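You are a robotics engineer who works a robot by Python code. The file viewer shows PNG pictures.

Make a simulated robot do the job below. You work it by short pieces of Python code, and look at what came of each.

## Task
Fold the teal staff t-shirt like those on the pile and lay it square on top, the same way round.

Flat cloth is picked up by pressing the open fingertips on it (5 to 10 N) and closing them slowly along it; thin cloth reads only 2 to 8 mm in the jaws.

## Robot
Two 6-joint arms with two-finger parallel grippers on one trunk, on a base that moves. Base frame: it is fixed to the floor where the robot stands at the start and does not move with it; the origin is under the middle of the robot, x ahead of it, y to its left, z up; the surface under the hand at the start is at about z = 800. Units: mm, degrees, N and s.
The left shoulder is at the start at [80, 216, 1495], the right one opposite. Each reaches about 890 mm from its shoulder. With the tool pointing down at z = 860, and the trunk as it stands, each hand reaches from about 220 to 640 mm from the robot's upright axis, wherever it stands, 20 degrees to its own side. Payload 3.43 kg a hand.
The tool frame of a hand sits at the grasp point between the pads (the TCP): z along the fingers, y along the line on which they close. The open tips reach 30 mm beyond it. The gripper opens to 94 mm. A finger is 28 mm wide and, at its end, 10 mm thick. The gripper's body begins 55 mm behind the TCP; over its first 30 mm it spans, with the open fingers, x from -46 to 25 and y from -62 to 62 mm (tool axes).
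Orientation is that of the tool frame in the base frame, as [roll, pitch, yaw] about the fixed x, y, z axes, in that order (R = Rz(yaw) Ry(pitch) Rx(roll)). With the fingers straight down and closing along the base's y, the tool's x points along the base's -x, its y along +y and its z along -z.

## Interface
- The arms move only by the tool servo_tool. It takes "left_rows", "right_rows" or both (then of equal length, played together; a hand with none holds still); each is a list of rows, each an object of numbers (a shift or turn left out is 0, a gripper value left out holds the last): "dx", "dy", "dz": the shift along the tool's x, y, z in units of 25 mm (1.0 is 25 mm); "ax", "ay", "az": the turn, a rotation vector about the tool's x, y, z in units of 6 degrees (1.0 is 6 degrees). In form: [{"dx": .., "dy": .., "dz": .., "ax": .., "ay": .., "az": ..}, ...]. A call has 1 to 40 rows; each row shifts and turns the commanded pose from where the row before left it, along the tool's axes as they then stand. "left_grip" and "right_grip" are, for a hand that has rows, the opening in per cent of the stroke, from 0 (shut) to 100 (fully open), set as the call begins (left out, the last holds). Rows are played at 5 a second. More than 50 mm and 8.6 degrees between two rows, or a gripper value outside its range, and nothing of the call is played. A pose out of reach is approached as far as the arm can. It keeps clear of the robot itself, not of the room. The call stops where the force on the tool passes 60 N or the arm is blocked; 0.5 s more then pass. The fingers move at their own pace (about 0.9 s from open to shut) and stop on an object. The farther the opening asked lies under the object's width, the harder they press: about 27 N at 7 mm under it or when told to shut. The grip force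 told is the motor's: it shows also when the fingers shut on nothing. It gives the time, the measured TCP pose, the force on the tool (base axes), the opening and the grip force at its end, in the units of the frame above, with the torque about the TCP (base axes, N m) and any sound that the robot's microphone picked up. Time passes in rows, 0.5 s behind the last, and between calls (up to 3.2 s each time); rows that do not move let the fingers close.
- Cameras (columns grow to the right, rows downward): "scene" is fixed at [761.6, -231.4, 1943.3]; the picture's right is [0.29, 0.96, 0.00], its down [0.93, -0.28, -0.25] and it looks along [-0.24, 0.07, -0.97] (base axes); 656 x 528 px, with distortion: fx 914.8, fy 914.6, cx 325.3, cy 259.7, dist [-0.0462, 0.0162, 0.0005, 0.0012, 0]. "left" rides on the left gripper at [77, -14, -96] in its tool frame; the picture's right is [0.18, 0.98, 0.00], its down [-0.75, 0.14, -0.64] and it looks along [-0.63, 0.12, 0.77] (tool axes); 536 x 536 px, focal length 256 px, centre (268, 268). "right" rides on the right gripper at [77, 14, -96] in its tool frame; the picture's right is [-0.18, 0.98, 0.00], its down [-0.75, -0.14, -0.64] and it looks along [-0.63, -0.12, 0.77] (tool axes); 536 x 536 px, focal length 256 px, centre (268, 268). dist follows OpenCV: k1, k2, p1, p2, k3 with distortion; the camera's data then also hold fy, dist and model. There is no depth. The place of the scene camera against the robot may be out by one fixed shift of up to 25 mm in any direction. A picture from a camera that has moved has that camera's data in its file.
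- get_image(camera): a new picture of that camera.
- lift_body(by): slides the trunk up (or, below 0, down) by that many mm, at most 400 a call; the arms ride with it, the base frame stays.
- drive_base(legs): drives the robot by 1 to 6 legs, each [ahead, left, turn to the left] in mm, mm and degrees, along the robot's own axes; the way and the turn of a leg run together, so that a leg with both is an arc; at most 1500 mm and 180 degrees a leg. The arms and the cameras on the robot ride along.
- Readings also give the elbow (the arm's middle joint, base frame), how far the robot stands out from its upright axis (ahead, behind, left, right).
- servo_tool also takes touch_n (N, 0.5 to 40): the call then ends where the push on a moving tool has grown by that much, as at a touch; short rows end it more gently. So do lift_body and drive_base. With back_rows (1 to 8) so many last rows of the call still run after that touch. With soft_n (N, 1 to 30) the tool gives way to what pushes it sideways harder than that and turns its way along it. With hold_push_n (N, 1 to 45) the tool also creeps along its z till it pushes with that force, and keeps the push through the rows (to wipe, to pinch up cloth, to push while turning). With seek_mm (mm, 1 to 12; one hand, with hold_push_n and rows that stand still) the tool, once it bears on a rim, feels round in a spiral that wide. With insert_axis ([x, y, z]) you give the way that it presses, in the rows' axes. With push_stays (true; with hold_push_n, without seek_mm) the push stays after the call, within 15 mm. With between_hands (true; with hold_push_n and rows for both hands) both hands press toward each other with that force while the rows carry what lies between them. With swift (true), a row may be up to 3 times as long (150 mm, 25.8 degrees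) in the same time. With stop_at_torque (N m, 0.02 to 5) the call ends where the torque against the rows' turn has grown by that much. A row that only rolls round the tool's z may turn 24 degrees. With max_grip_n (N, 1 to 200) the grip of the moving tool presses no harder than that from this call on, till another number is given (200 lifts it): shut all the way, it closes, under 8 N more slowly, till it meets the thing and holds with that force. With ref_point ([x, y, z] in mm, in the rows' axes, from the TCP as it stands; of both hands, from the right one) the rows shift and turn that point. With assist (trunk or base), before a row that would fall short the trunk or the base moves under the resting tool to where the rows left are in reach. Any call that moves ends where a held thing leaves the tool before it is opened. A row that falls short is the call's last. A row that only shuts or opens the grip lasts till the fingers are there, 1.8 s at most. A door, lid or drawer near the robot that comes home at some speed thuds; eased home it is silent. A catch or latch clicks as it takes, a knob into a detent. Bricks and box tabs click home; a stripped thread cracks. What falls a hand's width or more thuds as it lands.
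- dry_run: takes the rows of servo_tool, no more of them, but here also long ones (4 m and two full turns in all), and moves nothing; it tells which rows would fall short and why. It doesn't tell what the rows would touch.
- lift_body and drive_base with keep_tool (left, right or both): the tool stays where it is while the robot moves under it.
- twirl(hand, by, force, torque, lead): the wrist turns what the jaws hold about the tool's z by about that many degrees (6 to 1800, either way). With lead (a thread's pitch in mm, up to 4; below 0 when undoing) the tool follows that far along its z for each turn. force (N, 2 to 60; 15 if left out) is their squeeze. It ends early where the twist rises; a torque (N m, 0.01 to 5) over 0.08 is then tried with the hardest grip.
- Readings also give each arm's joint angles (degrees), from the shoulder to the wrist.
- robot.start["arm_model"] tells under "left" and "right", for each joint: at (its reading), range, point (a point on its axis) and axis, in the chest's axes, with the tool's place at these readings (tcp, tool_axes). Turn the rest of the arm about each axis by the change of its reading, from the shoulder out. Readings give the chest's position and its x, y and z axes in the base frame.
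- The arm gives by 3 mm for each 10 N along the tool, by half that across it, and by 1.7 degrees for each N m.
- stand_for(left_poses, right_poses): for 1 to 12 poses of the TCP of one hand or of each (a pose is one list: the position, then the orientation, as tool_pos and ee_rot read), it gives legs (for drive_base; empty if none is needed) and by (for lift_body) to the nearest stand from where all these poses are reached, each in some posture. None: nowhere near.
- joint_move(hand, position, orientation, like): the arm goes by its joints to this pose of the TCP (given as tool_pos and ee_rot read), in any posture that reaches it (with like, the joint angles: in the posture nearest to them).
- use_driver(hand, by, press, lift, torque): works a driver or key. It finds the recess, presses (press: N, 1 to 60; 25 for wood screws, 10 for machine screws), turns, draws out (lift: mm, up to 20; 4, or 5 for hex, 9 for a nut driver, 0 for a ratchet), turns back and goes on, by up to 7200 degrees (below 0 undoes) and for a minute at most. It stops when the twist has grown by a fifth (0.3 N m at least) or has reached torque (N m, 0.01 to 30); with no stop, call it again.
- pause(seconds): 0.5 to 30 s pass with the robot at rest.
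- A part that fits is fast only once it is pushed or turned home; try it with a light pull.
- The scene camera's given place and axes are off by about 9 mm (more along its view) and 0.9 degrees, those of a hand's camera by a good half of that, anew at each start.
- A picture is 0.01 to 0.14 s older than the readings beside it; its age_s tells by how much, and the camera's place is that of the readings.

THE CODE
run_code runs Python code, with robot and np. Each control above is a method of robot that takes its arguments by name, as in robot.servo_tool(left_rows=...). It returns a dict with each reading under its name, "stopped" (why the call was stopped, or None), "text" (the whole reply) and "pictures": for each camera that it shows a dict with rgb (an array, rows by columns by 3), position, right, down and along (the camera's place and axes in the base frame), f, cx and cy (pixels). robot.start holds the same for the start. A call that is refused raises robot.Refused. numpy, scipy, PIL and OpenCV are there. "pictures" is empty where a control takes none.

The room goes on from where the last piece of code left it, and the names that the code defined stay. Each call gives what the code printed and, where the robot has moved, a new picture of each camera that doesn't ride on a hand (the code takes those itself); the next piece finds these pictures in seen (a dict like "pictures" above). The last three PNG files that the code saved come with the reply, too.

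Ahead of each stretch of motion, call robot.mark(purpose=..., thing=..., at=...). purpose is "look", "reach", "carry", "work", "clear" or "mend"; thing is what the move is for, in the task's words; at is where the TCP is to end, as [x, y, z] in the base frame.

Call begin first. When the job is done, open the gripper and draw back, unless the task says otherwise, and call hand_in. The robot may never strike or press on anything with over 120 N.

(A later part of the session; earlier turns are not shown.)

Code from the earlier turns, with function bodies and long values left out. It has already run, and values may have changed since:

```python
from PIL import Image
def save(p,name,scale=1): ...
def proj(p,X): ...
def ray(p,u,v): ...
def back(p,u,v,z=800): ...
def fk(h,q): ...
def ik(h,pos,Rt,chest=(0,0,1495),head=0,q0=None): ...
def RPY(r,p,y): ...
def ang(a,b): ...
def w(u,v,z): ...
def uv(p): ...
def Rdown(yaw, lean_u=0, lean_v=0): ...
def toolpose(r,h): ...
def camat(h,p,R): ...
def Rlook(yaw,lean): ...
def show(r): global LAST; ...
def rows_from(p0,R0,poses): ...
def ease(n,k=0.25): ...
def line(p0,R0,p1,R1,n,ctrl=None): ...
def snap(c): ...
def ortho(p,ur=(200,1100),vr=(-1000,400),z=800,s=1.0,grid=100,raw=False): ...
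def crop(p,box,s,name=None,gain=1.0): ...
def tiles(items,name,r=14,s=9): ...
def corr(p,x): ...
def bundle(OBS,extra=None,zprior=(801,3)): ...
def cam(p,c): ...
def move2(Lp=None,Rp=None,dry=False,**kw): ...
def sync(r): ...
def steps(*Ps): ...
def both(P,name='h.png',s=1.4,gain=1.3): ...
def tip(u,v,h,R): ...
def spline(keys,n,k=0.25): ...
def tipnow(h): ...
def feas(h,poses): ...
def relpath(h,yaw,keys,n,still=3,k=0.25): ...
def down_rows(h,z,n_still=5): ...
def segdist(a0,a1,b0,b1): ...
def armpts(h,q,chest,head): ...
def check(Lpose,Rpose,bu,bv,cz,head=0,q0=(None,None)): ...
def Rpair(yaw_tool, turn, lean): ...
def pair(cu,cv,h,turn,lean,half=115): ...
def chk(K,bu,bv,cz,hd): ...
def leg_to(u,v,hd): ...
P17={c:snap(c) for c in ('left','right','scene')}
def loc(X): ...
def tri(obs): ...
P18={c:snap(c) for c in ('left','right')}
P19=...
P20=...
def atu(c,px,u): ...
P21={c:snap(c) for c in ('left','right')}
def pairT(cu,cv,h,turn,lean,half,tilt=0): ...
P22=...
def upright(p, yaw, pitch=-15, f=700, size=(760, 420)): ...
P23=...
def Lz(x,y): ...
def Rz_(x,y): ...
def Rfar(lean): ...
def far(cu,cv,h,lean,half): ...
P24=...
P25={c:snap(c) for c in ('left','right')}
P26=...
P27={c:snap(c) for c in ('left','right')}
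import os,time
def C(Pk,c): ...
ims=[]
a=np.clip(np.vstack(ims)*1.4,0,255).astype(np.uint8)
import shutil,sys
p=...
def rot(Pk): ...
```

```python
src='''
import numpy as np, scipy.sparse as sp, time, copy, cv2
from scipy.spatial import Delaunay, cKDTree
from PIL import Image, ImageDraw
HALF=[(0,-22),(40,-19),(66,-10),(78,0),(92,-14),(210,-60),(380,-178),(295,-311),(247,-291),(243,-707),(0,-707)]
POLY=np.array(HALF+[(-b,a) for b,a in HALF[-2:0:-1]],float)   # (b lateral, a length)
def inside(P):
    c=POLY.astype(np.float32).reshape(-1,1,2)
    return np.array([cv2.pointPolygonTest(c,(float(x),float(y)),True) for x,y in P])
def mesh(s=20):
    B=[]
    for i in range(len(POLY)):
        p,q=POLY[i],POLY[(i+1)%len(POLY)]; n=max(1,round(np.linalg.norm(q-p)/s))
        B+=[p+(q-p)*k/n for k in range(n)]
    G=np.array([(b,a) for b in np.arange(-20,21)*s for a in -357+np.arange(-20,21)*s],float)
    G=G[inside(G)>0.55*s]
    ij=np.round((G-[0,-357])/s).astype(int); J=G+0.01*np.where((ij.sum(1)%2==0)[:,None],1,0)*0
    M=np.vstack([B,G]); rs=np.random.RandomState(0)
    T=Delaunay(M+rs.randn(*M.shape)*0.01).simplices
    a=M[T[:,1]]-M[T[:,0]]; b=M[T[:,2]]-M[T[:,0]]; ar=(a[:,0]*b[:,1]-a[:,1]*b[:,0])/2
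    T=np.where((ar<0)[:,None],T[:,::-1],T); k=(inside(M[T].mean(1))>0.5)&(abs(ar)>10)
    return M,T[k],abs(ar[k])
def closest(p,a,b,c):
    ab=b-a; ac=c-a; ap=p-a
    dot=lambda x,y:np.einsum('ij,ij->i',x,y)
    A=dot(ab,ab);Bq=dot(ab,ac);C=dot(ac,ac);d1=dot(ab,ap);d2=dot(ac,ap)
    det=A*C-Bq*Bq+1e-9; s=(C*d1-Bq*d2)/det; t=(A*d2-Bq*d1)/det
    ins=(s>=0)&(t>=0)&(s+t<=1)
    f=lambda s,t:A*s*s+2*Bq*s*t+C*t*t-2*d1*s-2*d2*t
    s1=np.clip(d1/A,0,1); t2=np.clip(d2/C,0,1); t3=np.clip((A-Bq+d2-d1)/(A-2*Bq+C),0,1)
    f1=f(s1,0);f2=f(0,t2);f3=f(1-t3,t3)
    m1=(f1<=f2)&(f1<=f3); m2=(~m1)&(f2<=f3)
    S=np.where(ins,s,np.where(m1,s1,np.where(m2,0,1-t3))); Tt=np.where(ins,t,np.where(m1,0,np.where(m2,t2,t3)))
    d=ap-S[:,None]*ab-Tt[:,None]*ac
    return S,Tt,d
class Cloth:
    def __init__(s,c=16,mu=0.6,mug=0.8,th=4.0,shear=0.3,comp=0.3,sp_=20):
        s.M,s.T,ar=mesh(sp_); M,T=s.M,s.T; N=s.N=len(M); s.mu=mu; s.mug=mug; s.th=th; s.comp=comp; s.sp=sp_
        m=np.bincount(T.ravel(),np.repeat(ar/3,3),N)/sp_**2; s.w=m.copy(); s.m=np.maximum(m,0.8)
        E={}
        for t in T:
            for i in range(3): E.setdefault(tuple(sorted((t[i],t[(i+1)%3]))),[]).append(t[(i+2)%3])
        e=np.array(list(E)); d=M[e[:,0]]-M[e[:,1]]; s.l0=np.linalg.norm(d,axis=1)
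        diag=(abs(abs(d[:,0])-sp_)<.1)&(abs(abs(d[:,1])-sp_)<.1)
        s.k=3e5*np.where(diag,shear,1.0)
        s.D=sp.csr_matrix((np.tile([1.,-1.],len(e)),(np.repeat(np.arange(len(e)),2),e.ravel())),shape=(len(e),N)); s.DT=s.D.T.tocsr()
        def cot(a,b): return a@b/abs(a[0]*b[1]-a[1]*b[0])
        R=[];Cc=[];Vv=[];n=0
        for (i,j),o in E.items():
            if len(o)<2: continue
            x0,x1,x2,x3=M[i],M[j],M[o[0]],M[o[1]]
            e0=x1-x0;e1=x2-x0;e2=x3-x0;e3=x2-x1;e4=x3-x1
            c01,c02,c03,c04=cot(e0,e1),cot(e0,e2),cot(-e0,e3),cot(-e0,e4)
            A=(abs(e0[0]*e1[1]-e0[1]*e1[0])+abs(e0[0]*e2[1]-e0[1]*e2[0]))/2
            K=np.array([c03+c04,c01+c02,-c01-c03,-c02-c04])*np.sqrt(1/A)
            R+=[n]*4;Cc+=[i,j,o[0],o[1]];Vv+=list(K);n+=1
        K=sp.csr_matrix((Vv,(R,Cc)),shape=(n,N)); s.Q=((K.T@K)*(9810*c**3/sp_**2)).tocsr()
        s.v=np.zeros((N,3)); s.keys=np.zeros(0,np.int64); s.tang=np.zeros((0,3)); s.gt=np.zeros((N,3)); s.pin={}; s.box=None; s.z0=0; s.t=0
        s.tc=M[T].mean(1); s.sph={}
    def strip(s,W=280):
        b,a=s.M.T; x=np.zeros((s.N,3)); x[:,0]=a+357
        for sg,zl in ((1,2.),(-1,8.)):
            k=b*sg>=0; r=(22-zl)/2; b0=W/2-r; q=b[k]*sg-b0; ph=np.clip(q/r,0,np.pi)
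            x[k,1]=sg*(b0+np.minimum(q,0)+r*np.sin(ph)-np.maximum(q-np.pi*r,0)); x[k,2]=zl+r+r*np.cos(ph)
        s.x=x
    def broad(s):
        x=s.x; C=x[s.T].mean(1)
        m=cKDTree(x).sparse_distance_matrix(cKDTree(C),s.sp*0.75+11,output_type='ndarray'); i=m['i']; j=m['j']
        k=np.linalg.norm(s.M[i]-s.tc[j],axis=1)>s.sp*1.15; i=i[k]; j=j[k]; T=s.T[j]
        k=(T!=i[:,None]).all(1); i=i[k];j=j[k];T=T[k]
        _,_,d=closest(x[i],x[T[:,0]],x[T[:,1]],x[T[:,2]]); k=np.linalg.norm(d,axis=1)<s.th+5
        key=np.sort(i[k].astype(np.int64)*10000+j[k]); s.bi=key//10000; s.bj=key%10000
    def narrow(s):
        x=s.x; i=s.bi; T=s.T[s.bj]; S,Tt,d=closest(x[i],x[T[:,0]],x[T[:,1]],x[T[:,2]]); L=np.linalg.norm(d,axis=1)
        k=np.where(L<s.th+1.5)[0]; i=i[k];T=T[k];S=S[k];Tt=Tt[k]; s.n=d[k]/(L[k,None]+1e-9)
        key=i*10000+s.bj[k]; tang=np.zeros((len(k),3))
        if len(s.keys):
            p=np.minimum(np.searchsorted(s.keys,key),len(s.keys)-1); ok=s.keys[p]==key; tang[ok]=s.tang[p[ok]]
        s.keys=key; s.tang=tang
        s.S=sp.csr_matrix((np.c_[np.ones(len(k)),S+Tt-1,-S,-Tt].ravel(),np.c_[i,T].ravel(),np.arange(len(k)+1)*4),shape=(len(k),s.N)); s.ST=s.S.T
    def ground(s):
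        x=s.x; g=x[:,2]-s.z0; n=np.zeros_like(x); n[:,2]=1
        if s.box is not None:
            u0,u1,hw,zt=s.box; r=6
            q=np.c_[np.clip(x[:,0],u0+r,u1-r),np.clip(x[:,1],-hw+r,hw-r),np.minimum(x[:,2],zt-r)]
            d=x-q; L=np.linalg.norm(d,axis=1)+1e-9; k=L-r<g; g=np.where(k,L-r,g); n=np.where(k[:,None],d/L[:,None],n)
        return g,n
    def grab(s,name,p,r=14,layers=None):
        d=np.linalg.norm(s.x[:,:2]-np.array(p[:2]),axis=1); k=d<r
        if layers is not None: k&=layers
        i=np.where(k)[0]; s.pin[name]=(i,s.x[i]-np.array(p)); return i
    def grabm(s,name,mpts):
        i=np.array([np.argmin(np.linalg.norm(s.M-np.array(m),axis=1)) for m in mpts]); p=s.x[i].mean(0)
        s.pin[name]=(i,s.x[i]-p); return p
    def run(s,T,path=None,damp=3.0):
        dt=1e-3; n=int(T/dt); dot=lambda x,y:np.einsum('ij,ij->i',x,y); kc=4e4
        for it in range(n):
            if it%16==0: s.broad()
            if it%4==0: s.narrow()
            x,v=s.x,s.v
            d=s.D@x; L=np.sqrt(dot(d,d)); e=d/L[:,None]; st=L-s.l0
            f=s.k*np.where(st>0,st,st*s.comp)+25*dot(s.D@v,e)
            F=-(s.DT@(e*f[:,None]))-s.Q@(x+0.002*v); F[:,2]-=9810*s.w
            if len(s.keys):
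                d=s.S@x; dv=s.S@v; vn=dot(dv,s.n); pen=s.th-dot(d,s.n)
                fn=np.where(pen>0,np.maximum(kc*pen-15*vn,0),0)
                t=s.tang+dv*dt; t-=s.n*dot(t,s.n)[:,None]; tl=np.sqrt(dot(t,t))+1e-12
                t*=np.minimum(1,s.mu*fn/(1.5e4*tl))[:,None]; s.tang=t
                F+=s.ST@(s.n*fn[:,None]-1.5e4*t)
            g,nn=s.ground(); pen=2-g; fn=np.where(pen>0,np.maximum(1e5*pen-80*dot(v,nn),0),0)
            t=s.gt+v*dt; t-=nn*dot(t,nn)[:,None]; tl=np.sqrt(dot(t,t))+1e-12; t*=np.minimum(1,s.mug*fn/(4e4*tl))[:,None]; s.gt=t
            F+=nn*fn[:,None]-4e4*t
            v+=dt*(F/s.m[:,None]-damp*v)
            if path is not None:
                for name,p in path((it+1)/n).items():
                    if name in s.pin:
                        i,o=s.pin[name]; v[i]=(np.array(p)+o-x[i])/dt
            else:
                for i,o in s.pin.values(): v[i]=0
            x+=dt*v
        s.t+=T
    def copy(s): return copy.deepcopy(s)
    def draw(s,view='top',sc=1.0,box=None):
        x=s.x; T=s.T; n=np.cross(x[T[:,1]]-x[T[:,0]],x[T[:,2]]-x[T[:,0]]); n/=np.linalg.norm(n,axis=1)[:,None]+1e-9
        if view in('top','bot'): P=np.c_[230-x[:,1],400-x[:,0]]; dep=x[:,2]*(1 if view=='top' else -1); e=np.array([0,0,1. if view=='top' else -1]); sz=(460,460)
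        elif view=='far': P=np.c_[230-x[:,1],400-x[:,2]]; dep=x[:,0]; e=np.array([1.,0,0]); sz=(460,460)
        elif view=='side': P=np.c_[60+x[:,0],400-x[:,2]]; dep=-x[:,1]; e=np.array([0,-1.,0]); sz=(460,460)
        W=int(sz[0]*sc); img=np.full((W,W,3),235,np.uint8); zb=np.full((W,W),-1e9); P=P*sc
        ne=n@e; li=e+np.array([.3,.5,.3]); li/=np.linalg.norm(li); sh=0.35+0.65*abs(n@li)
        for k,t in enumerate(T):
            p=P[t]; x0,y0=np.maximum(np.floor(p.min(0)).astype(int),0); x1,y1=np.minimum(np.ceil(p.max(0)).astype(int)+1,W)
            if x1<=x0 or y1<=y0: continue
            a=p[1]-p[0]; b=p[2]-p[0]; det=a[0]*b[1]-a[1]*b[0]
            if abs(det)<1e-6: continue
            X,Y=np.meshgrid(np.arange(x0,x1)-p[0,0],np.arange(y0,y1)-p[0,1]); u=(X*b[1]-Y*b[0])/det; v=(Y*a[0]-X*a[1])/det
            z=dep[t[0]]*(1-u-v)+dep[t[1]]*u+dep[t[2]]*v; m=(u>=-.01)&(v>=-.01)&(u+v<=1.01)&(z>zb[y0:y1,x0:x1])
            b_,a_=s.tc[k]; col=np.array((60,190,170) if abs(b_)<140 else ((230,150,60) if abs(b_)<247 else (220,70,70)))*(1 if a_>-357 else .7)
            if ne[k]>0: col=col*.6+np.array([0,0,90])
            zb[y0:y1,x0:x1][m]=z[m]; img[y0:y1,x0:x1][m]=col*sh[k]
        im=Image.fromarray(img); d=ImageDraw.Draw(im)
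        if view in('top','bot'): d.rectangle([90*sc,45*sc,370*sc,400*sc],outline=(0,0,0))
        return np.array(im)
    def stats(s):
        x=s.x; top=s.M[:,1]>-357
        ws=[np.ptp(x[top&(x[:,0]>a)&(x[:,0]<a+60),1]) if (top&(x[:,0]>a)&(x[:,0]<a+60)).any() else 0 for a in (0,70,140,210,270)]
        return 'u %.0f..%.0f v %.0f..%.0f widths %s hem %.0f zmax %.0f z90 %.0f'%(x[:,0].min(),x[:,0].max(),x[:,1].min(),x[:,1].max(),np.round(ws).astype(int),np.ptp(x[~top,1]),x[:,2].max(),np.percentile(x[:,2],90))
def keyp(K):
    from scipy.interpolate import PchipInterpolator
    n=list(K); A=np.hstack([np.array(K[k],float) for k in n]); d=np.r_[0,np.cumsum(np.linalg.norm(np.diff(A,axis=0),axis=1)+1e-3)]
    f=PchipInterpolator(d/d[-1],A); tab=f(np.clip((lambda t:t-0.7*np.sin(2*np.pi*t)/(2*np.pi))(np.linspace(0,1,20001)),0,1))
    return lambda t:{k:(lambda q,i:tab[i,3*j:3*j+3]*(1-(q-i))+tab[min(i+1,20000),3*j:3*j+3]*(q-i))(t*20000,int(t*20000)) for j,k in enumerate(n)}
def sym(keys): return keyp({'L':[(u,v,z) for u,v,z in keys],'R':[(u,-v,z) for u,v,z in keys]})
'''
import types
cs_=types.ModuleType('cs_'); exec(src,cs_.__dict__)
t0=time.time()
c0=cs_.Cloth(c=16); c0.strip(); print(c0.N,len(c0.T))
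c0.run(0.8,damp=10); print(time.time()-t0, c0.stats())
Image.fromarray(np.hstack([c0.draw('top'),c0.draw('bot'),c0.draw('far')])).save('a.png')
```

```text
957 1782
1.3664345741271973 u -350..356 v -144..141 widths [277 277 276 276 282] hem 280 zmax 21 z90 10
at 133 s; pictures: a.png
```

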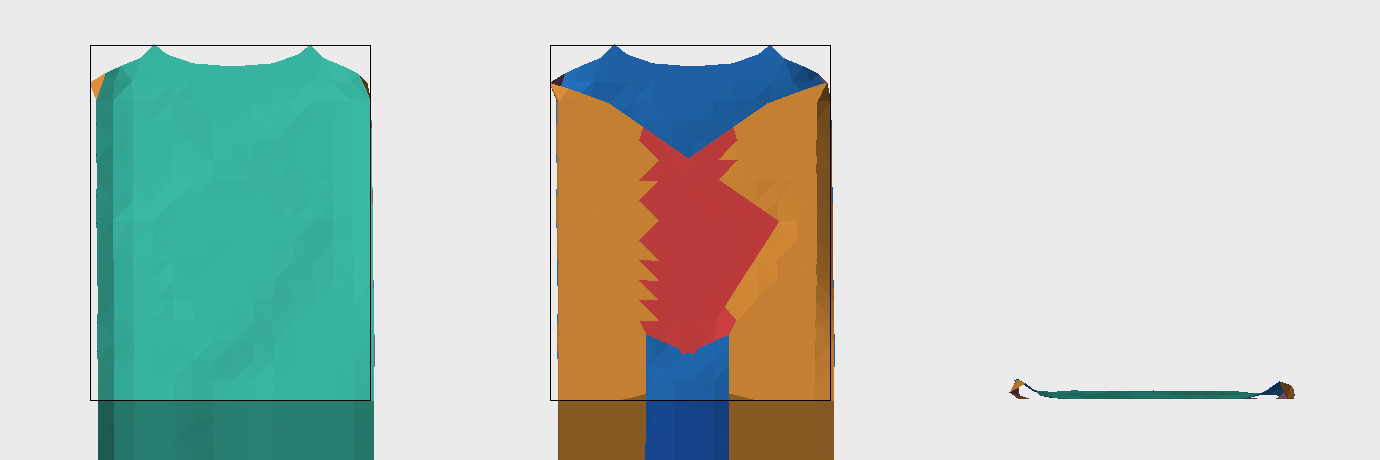

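```python
def first_lay(c_=16,inb=20,**kw):
    c=cs_.Cloth(c=c_,**kw); c.strip(); c.run(0.6,damp=10)
    for n,sg in (('L',1),('R',-1)):
        i=np.where((abs(c.M[:,1]+357)<1)&(abs(sg*c.x[:,1]-(140-inb))<17))[0]; p=c.x[i].mean(0); c.pin[n]=(i,c.x[i]-p)
        if n=='L': pL=p
        else: pR=p
    c.run(2.5,cs_.keyp({'L':[pL,pL+[0,0,420]],'R':[pR,pR+[0,0,420]]}))
    c.run(1.0)
    hang=c.copy()
    c.x[:,0]+=330; c.box=(0,345,140,0); c.z0=-60
    a=pL+[330,0,420]; b=pR+[330,0,420]
    path=[(330,420),(330,345),(250,270),(150,170),(60,80),(4,16)]
    c.run(3.5,cs_.keyp({'L':[(u,a[1],z) for u,z in [(a[0],a[2])]+path[1:]],'R':[(u,b[1],z) for u,z in [(b[0],b[2])]+path[1:]]}))
    c.pin={}; c.run(0.6)
    return hang,c
rows=[];res={}
for c_ in (16,24):
    t0=time.time(); hg,c=first_lay(c_); res[c_]=(hg,c); print(c_,time.time()-t0,c.stats())
    rows.append(np.hstack([hg.draw('far'),hg.draw('side'),c.draw('top'),c.draw('far')]))
Image.fromarray(np.vstack(rows)).save('a.png')
```

```text
16 12.91258192062378 u 12..361 v -181..186 widths [294 322 348 362 367] hem 333 zmax 32 z90 15
24 9.195183992385864 u 14..368 v -182..191 widths [287 319 349 367 372] hem 323 zmax 39 z90 17
at 133 s; pictures: a.png
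```

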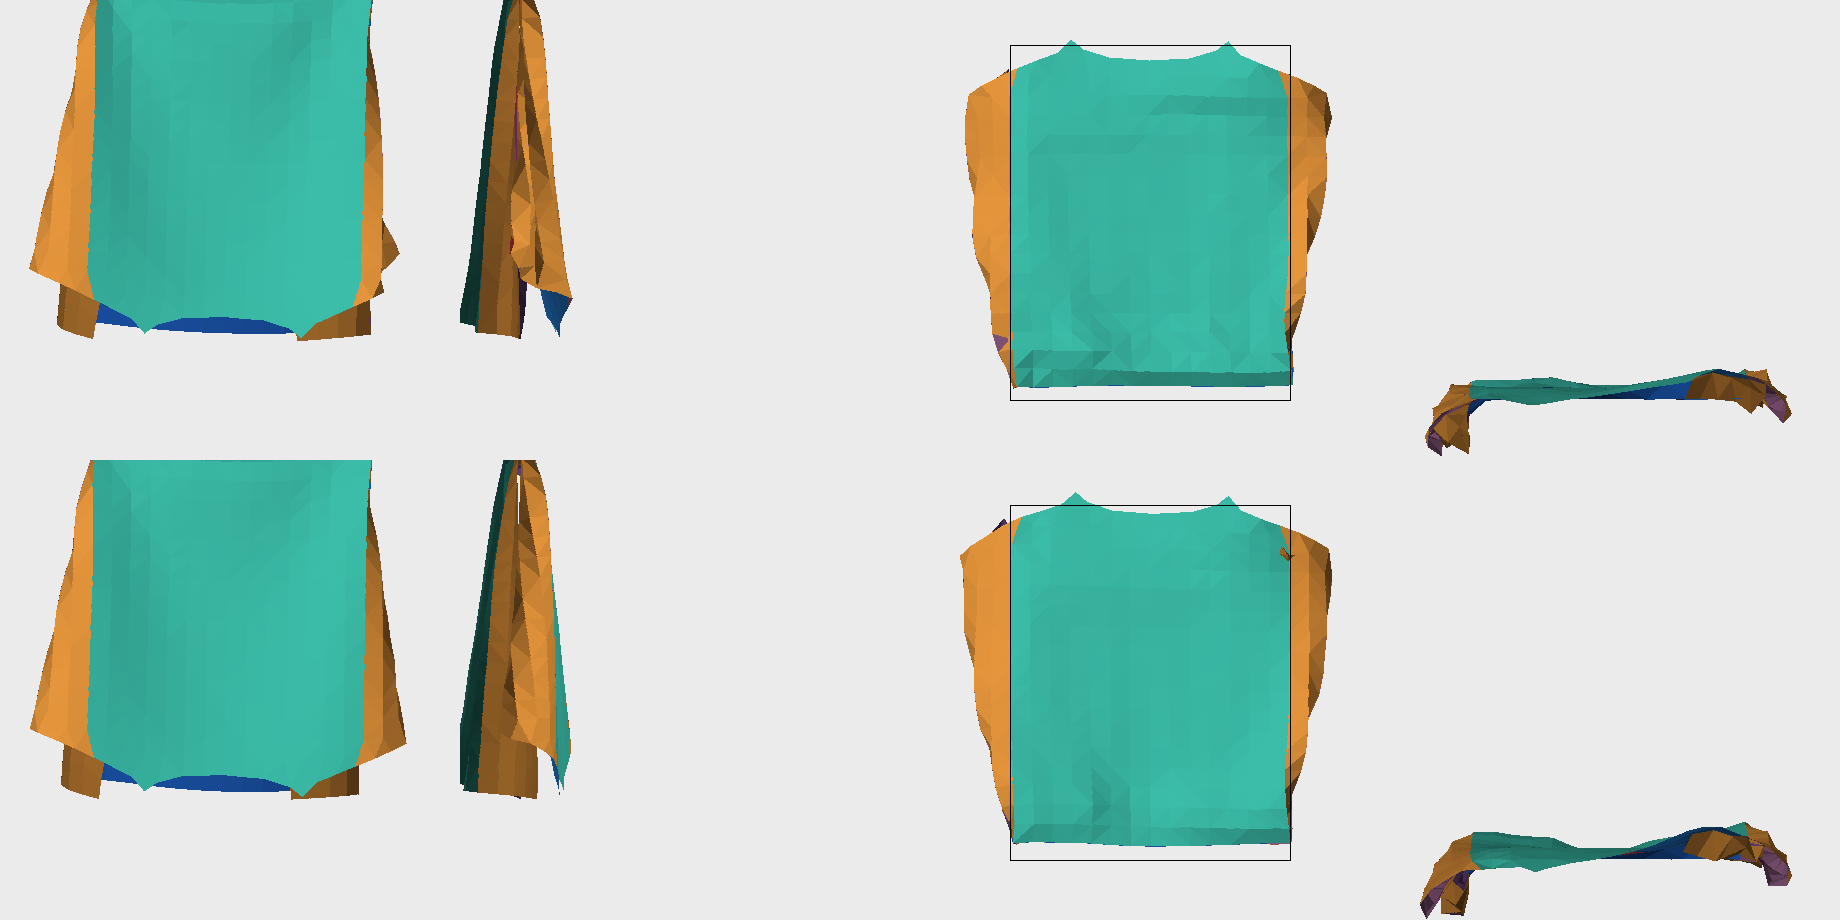

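```python
src2=src.replace("kc=4e4","kc=6e4").replace("if it%16==0: s.broad()","if it%12==0: s.broad()").replace("if it%4==0: s.narrow()","if it%3==0: s.narrow()")
exec(src2,cs_.__dict__)
rows=[];res={}
for key,(c_,kw) in enumerate([(18,dict(shear=1,comp=1,th=5.5,mu=0.8)),(26,dict(shear=1,comp=1,th=5.5,mu=0.8)),(18,dict(shear=.3,comp=1,th=5.5,mu=0.8,inb=32))]):
    t0=time.time(); hg,c=first_lay(c_,**kw); res[key]=(hg,c); print(c_,time.time()-t0,c.stats())
    rows.append(np.hstack([hg.draw('far'),hg.draw('side'),c.draw('top'),c.draw('far')]))
Image.fromarray(np.vstack(rows)).save('a.png')
```

```text
18 13.567288875579834 u -8..356 v -185..189 widths [292 323 359 374 369] hem 343 zmax 45 z90 20
26 10.832722187042236 u 5..359 v -191..199 widths [280 317 348 379 390] hem 338 zmax 45 z90 24
18 11.546257257461548 u 8..359 v -184..181 widths [284 315 328 356 364] hem 326 zmax 39 z90 25
at 133 s; pictures: a.png
```

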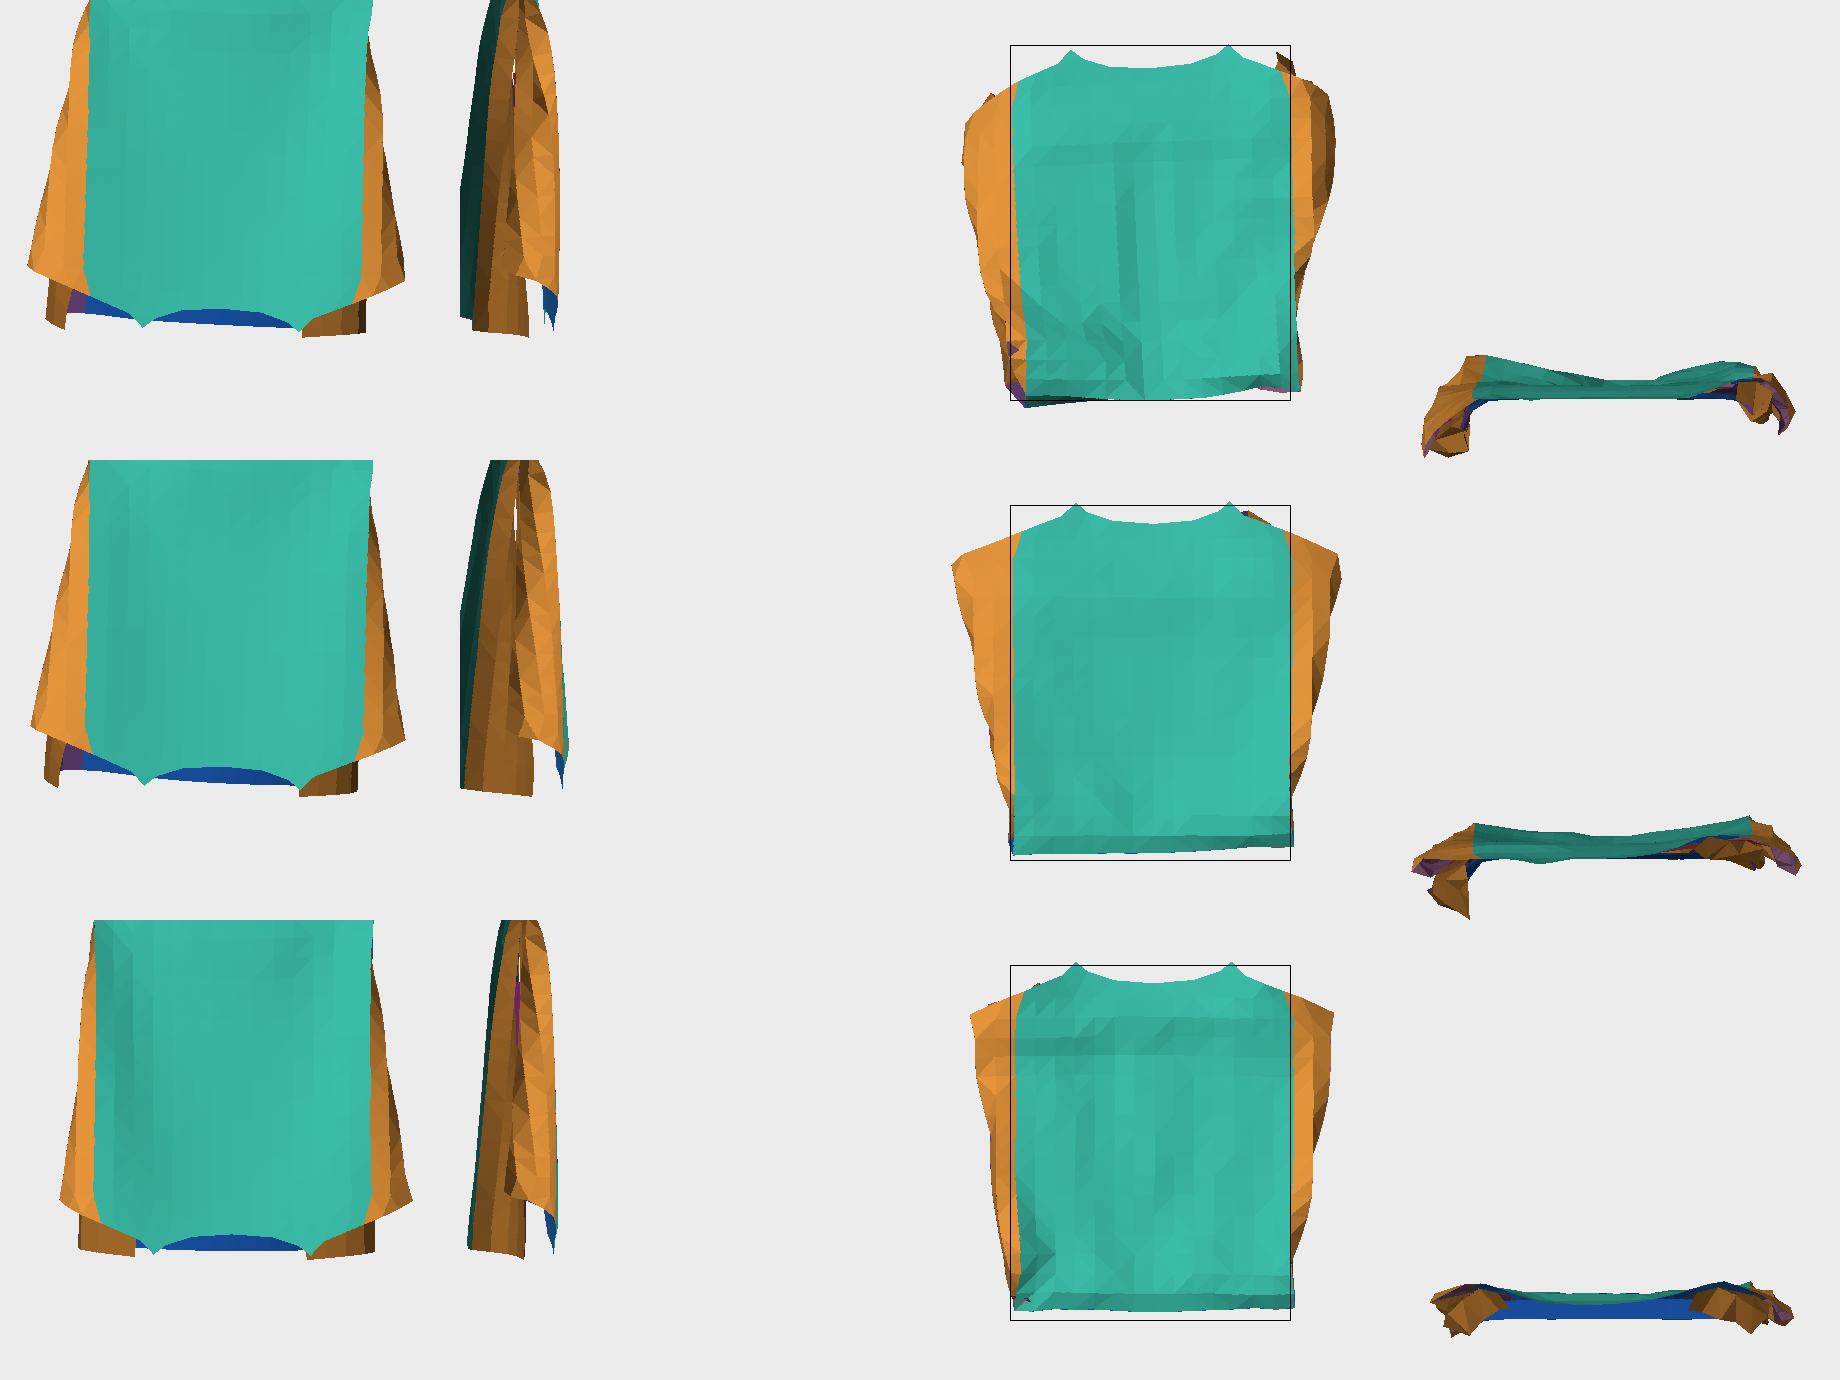

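```python
rows=[];res={}
for key,(c_,kw) in enumerate([(18,dict(shear=.5,comp=.5,th=4.5,mu=0.6,inb=48)),(25,dict(shear=.5,comp=.5,th=4.5,mu=0.6,inb=48)),(13,dict(shear=.5,comp=.5,th=4.5,mu=0.6,inb=48)),(18,dict(shear=.5,comp=.5,th=4.5,mu=0.6,inb=75))]):
    t0=time.time(); hg,c=first_lay(c_,**kw); res[key]=(hg,c); print(c_,time.time()-t0,c.stats())
    rows.append(np.hstack([hg.draw('far'),hg.draw('side'),c.draw('top'),c.draw('far')]))
Image.fromarray(np.vstack(rows)).save('a.png')
```

```text
18 11.801507234573364 u 7..353 v -163..171 widths [277 306 315 330 334] hem 301 zmax 44 z90 28
25 10.16884160041809 u 9..358 v -166..187 widths [281 309 325 341 353] hem 306 zmax 40 z90 21
13 10.016660928726196 u 8..357 v -155..167 widths [274 288 304 321 321] hem 300 zmax 41 z90 24
18 11.043318748474121 u 13..352 v -145..154 widths [266 288 289 293 296] hem 287 zmax 45 z90 29
at 133 s; pictures: a.png
```

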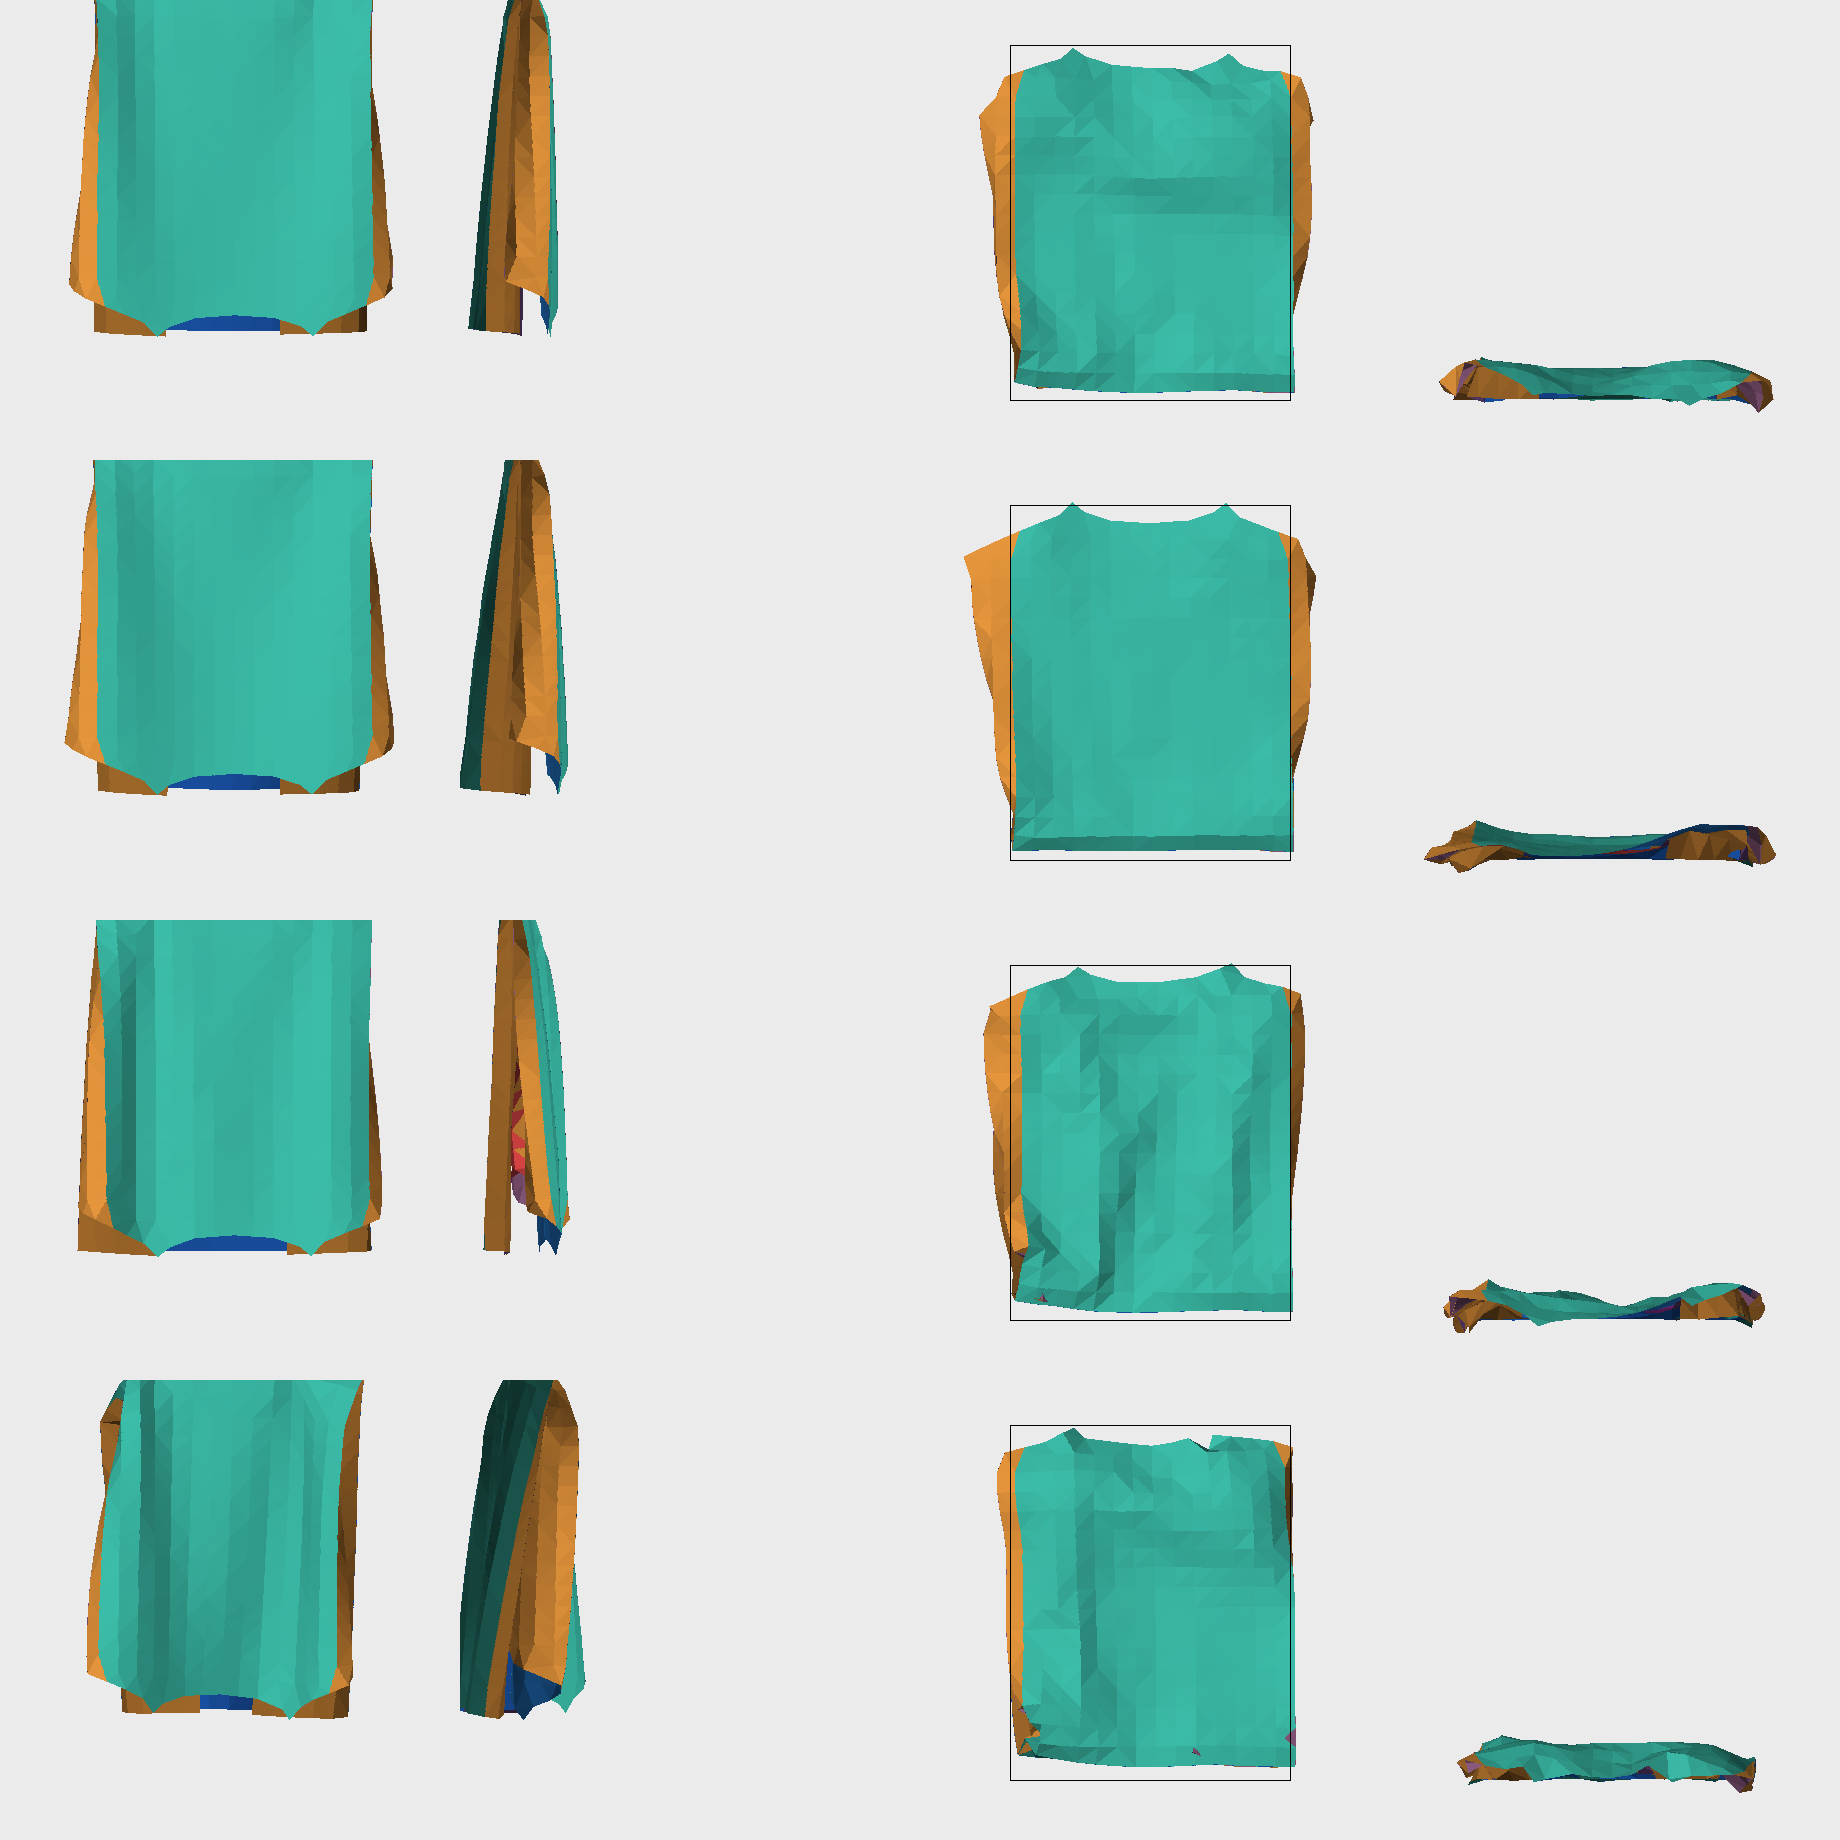

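```python
def hold(c,b=100):
    c=c.copy(); pL=c.grabm('L',[(b,-37),(b,-57)]); pR=c.grabm('R',[(-b,-37),(-b,-57)]); return c,pL,pR
def mend(c,keys_up,keys_dn,b=100,half=97,Tu=2.0,Td=2.2,wait=0.8):
    c,pL,pR=hold(c,b)
    def kk(keys,p,sg): return [p]+[(k[0],sg*(k[2] if len(k)>2 else half),k[1]) for k in keys]
    A={'L':kk(keys_up,pL,1),'R':kk(keys_up,pR,-1)}
    c.run(Tu,cs_.keyp(A)); c.run(wait); top=c.copy()
    c.run(Td,cs_.keyp({'L':kk(keys_dn,A['L'][-1],1),'R':kk(keys_dn,A['R'][-1],-1)})); c.pin={}; c.run(0.5)
    return top,c
ARC=[(282,62),(228,124),(146,204),(62,280)]
def trial(c,up,dn,**kw):
    top,e=mend(c,up,dn,**kw); print(e.stats()); return np.hstack([top.draw('far',.8),top.draw('side',.8),e.draw('top',.8),e.draw('bot',.8),e.draw('far',.8)])
rows=[]
for n in (2,3,4):
    rows.append(trial(res[1][1],ARC[:n],ARC[:n-1][::-1]+[(312,22)]))
for n in (3,4):
    rows.append(trial(res[0][1],ARC[:n],ARC[:n-1][::-1]+[(312,22)]))
Image.fromarray(np.vstack(rows)).save('a.png')
```

```text
u 9..356 v -165..184 widths [281 308 326 339 349] hem 306 zmax 40 z90 21
u 8..354 v -167..185 widths [280 308 331 342 352] hem 306 zmax 41 z90 21
u 6..347 v -159..163 widths [285 314 319 286 249] hem 305 zmax 50 z90 31
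u 7..350 v -162..175 widths [277 306 316 334 313] hem 301 zmax 43 z90 27
u 5..345 v -171..161 widths [277 326 331 309 268] hem 302 zmax 69 z90 33
at 133 s; pictures: a.png
```

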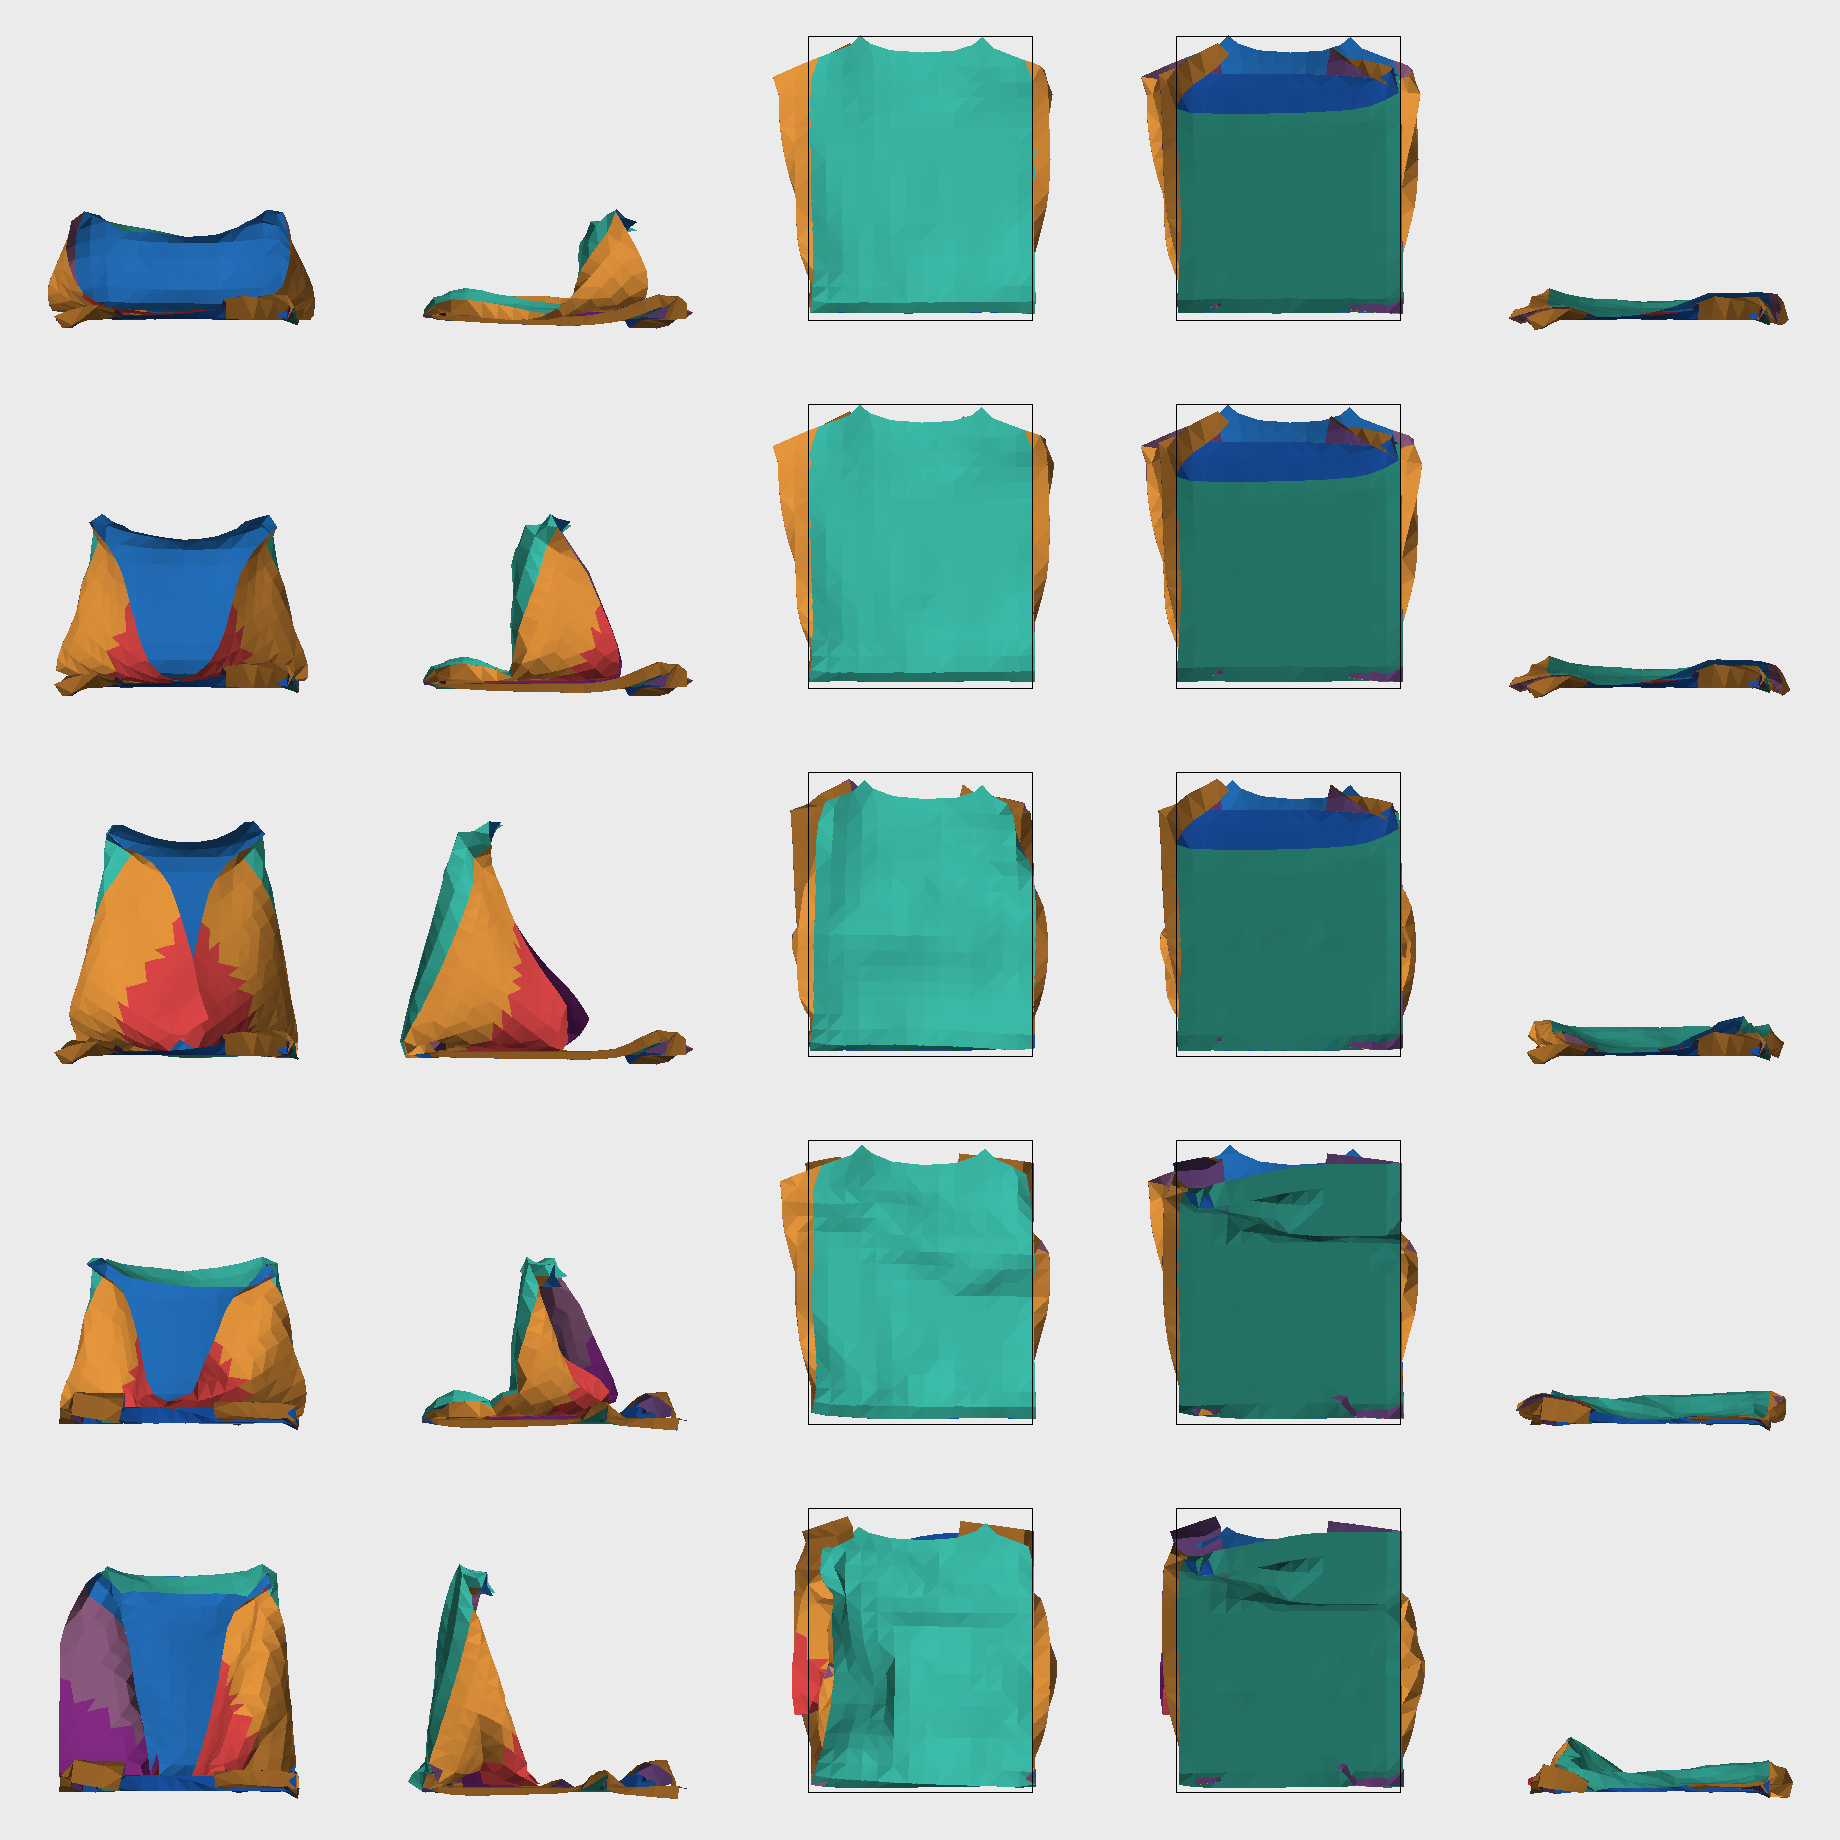

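```python
def first_lay(c_=16,inb=20,**kw):
    c=cs_.Cloth(c=c_,**kw); c.strip(); c.run(0.6,damp=10)
    for n,sg in (('L',1),('R',-1)):
        i=np.where((abs(c.M[:,1]+357)<1)&(abs(sg*c.x[:,1]-(140-inb))<17))[0]; p=c.x[i].mean(0); c.pin[n]=(i,c.x[i]-p)
        if n=='L': pL=p
        else: pR=p
    c.run(2.5,cs_.keyp({'L':[pL,pL+[0,0,420]],'R':[pR,pR+[0,0,420]]}))
    c.run(1.0)
    hang=c.copy()
    c.x[:,0]+=410; c.box=(0,345,140,0); c.z0=-60
    a=pL+[410,0,420]; b=pR+[410,0,420]
    path=[(405,350),(340,335),(250,270),(150,170),(60,80),(0,16)]
    c.run(3.5,cs_.keyp({'L':[(u,a[1],z) for u,z in [(a[0],a[2])]+path],'R':[(u,b[1],z) for u,z in [(b[0],b[2])]+path]}))
    c.pin={}; c.run(0.6)
    return hang,c
def views(c,s=.8): return np.hstack([c.draw('top',s),c.draw('bot',s),c.draw('far',s)])
def under(c,s=.8):
    d=c.copy(); k=(d.tc[:,1]>-375); d.T=d.T[k]; d.tc=d.tc[k]; return d.draw('bot',s)
rows=[];res={}
for key,(c_,kw) in enumerate([(18,dict(shear=.5,comp=.5,th=4.5,mu=0.6,inb=42)),(25,dict(shear=.5,comp=.5,th=4.5,mu=0.6,inb=48)),(21,dict(shear=.25,comp=.6,th=4.5,mu=0.9,inb=45))]):
    t0=time.time(); hg,c=first_lay(c_,**kw); res[key]=(hg,c); print(c_,time.time()-t0,c.stats())
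    rows.append(np.hstack([views(c),under(c)]))
Image.fromarray(np.vstack(rows)).save('a.png')
```

```text
18 16.82666826248169 u 5..358 v -163..170 widths [277 307 322 331 333] hem 298 zmax 38 z90 15
25 12.689903020858765 u 5..358 v -164..181 widths [284 305 332 339 345] hem 303 zmax 39 z90 16
21 12.012190818786621 u 6..360 v -164..169 widths [280 304 318 333 332] hem 283 zmax 31 z90 15
at 133 s; pictures: a.png
```

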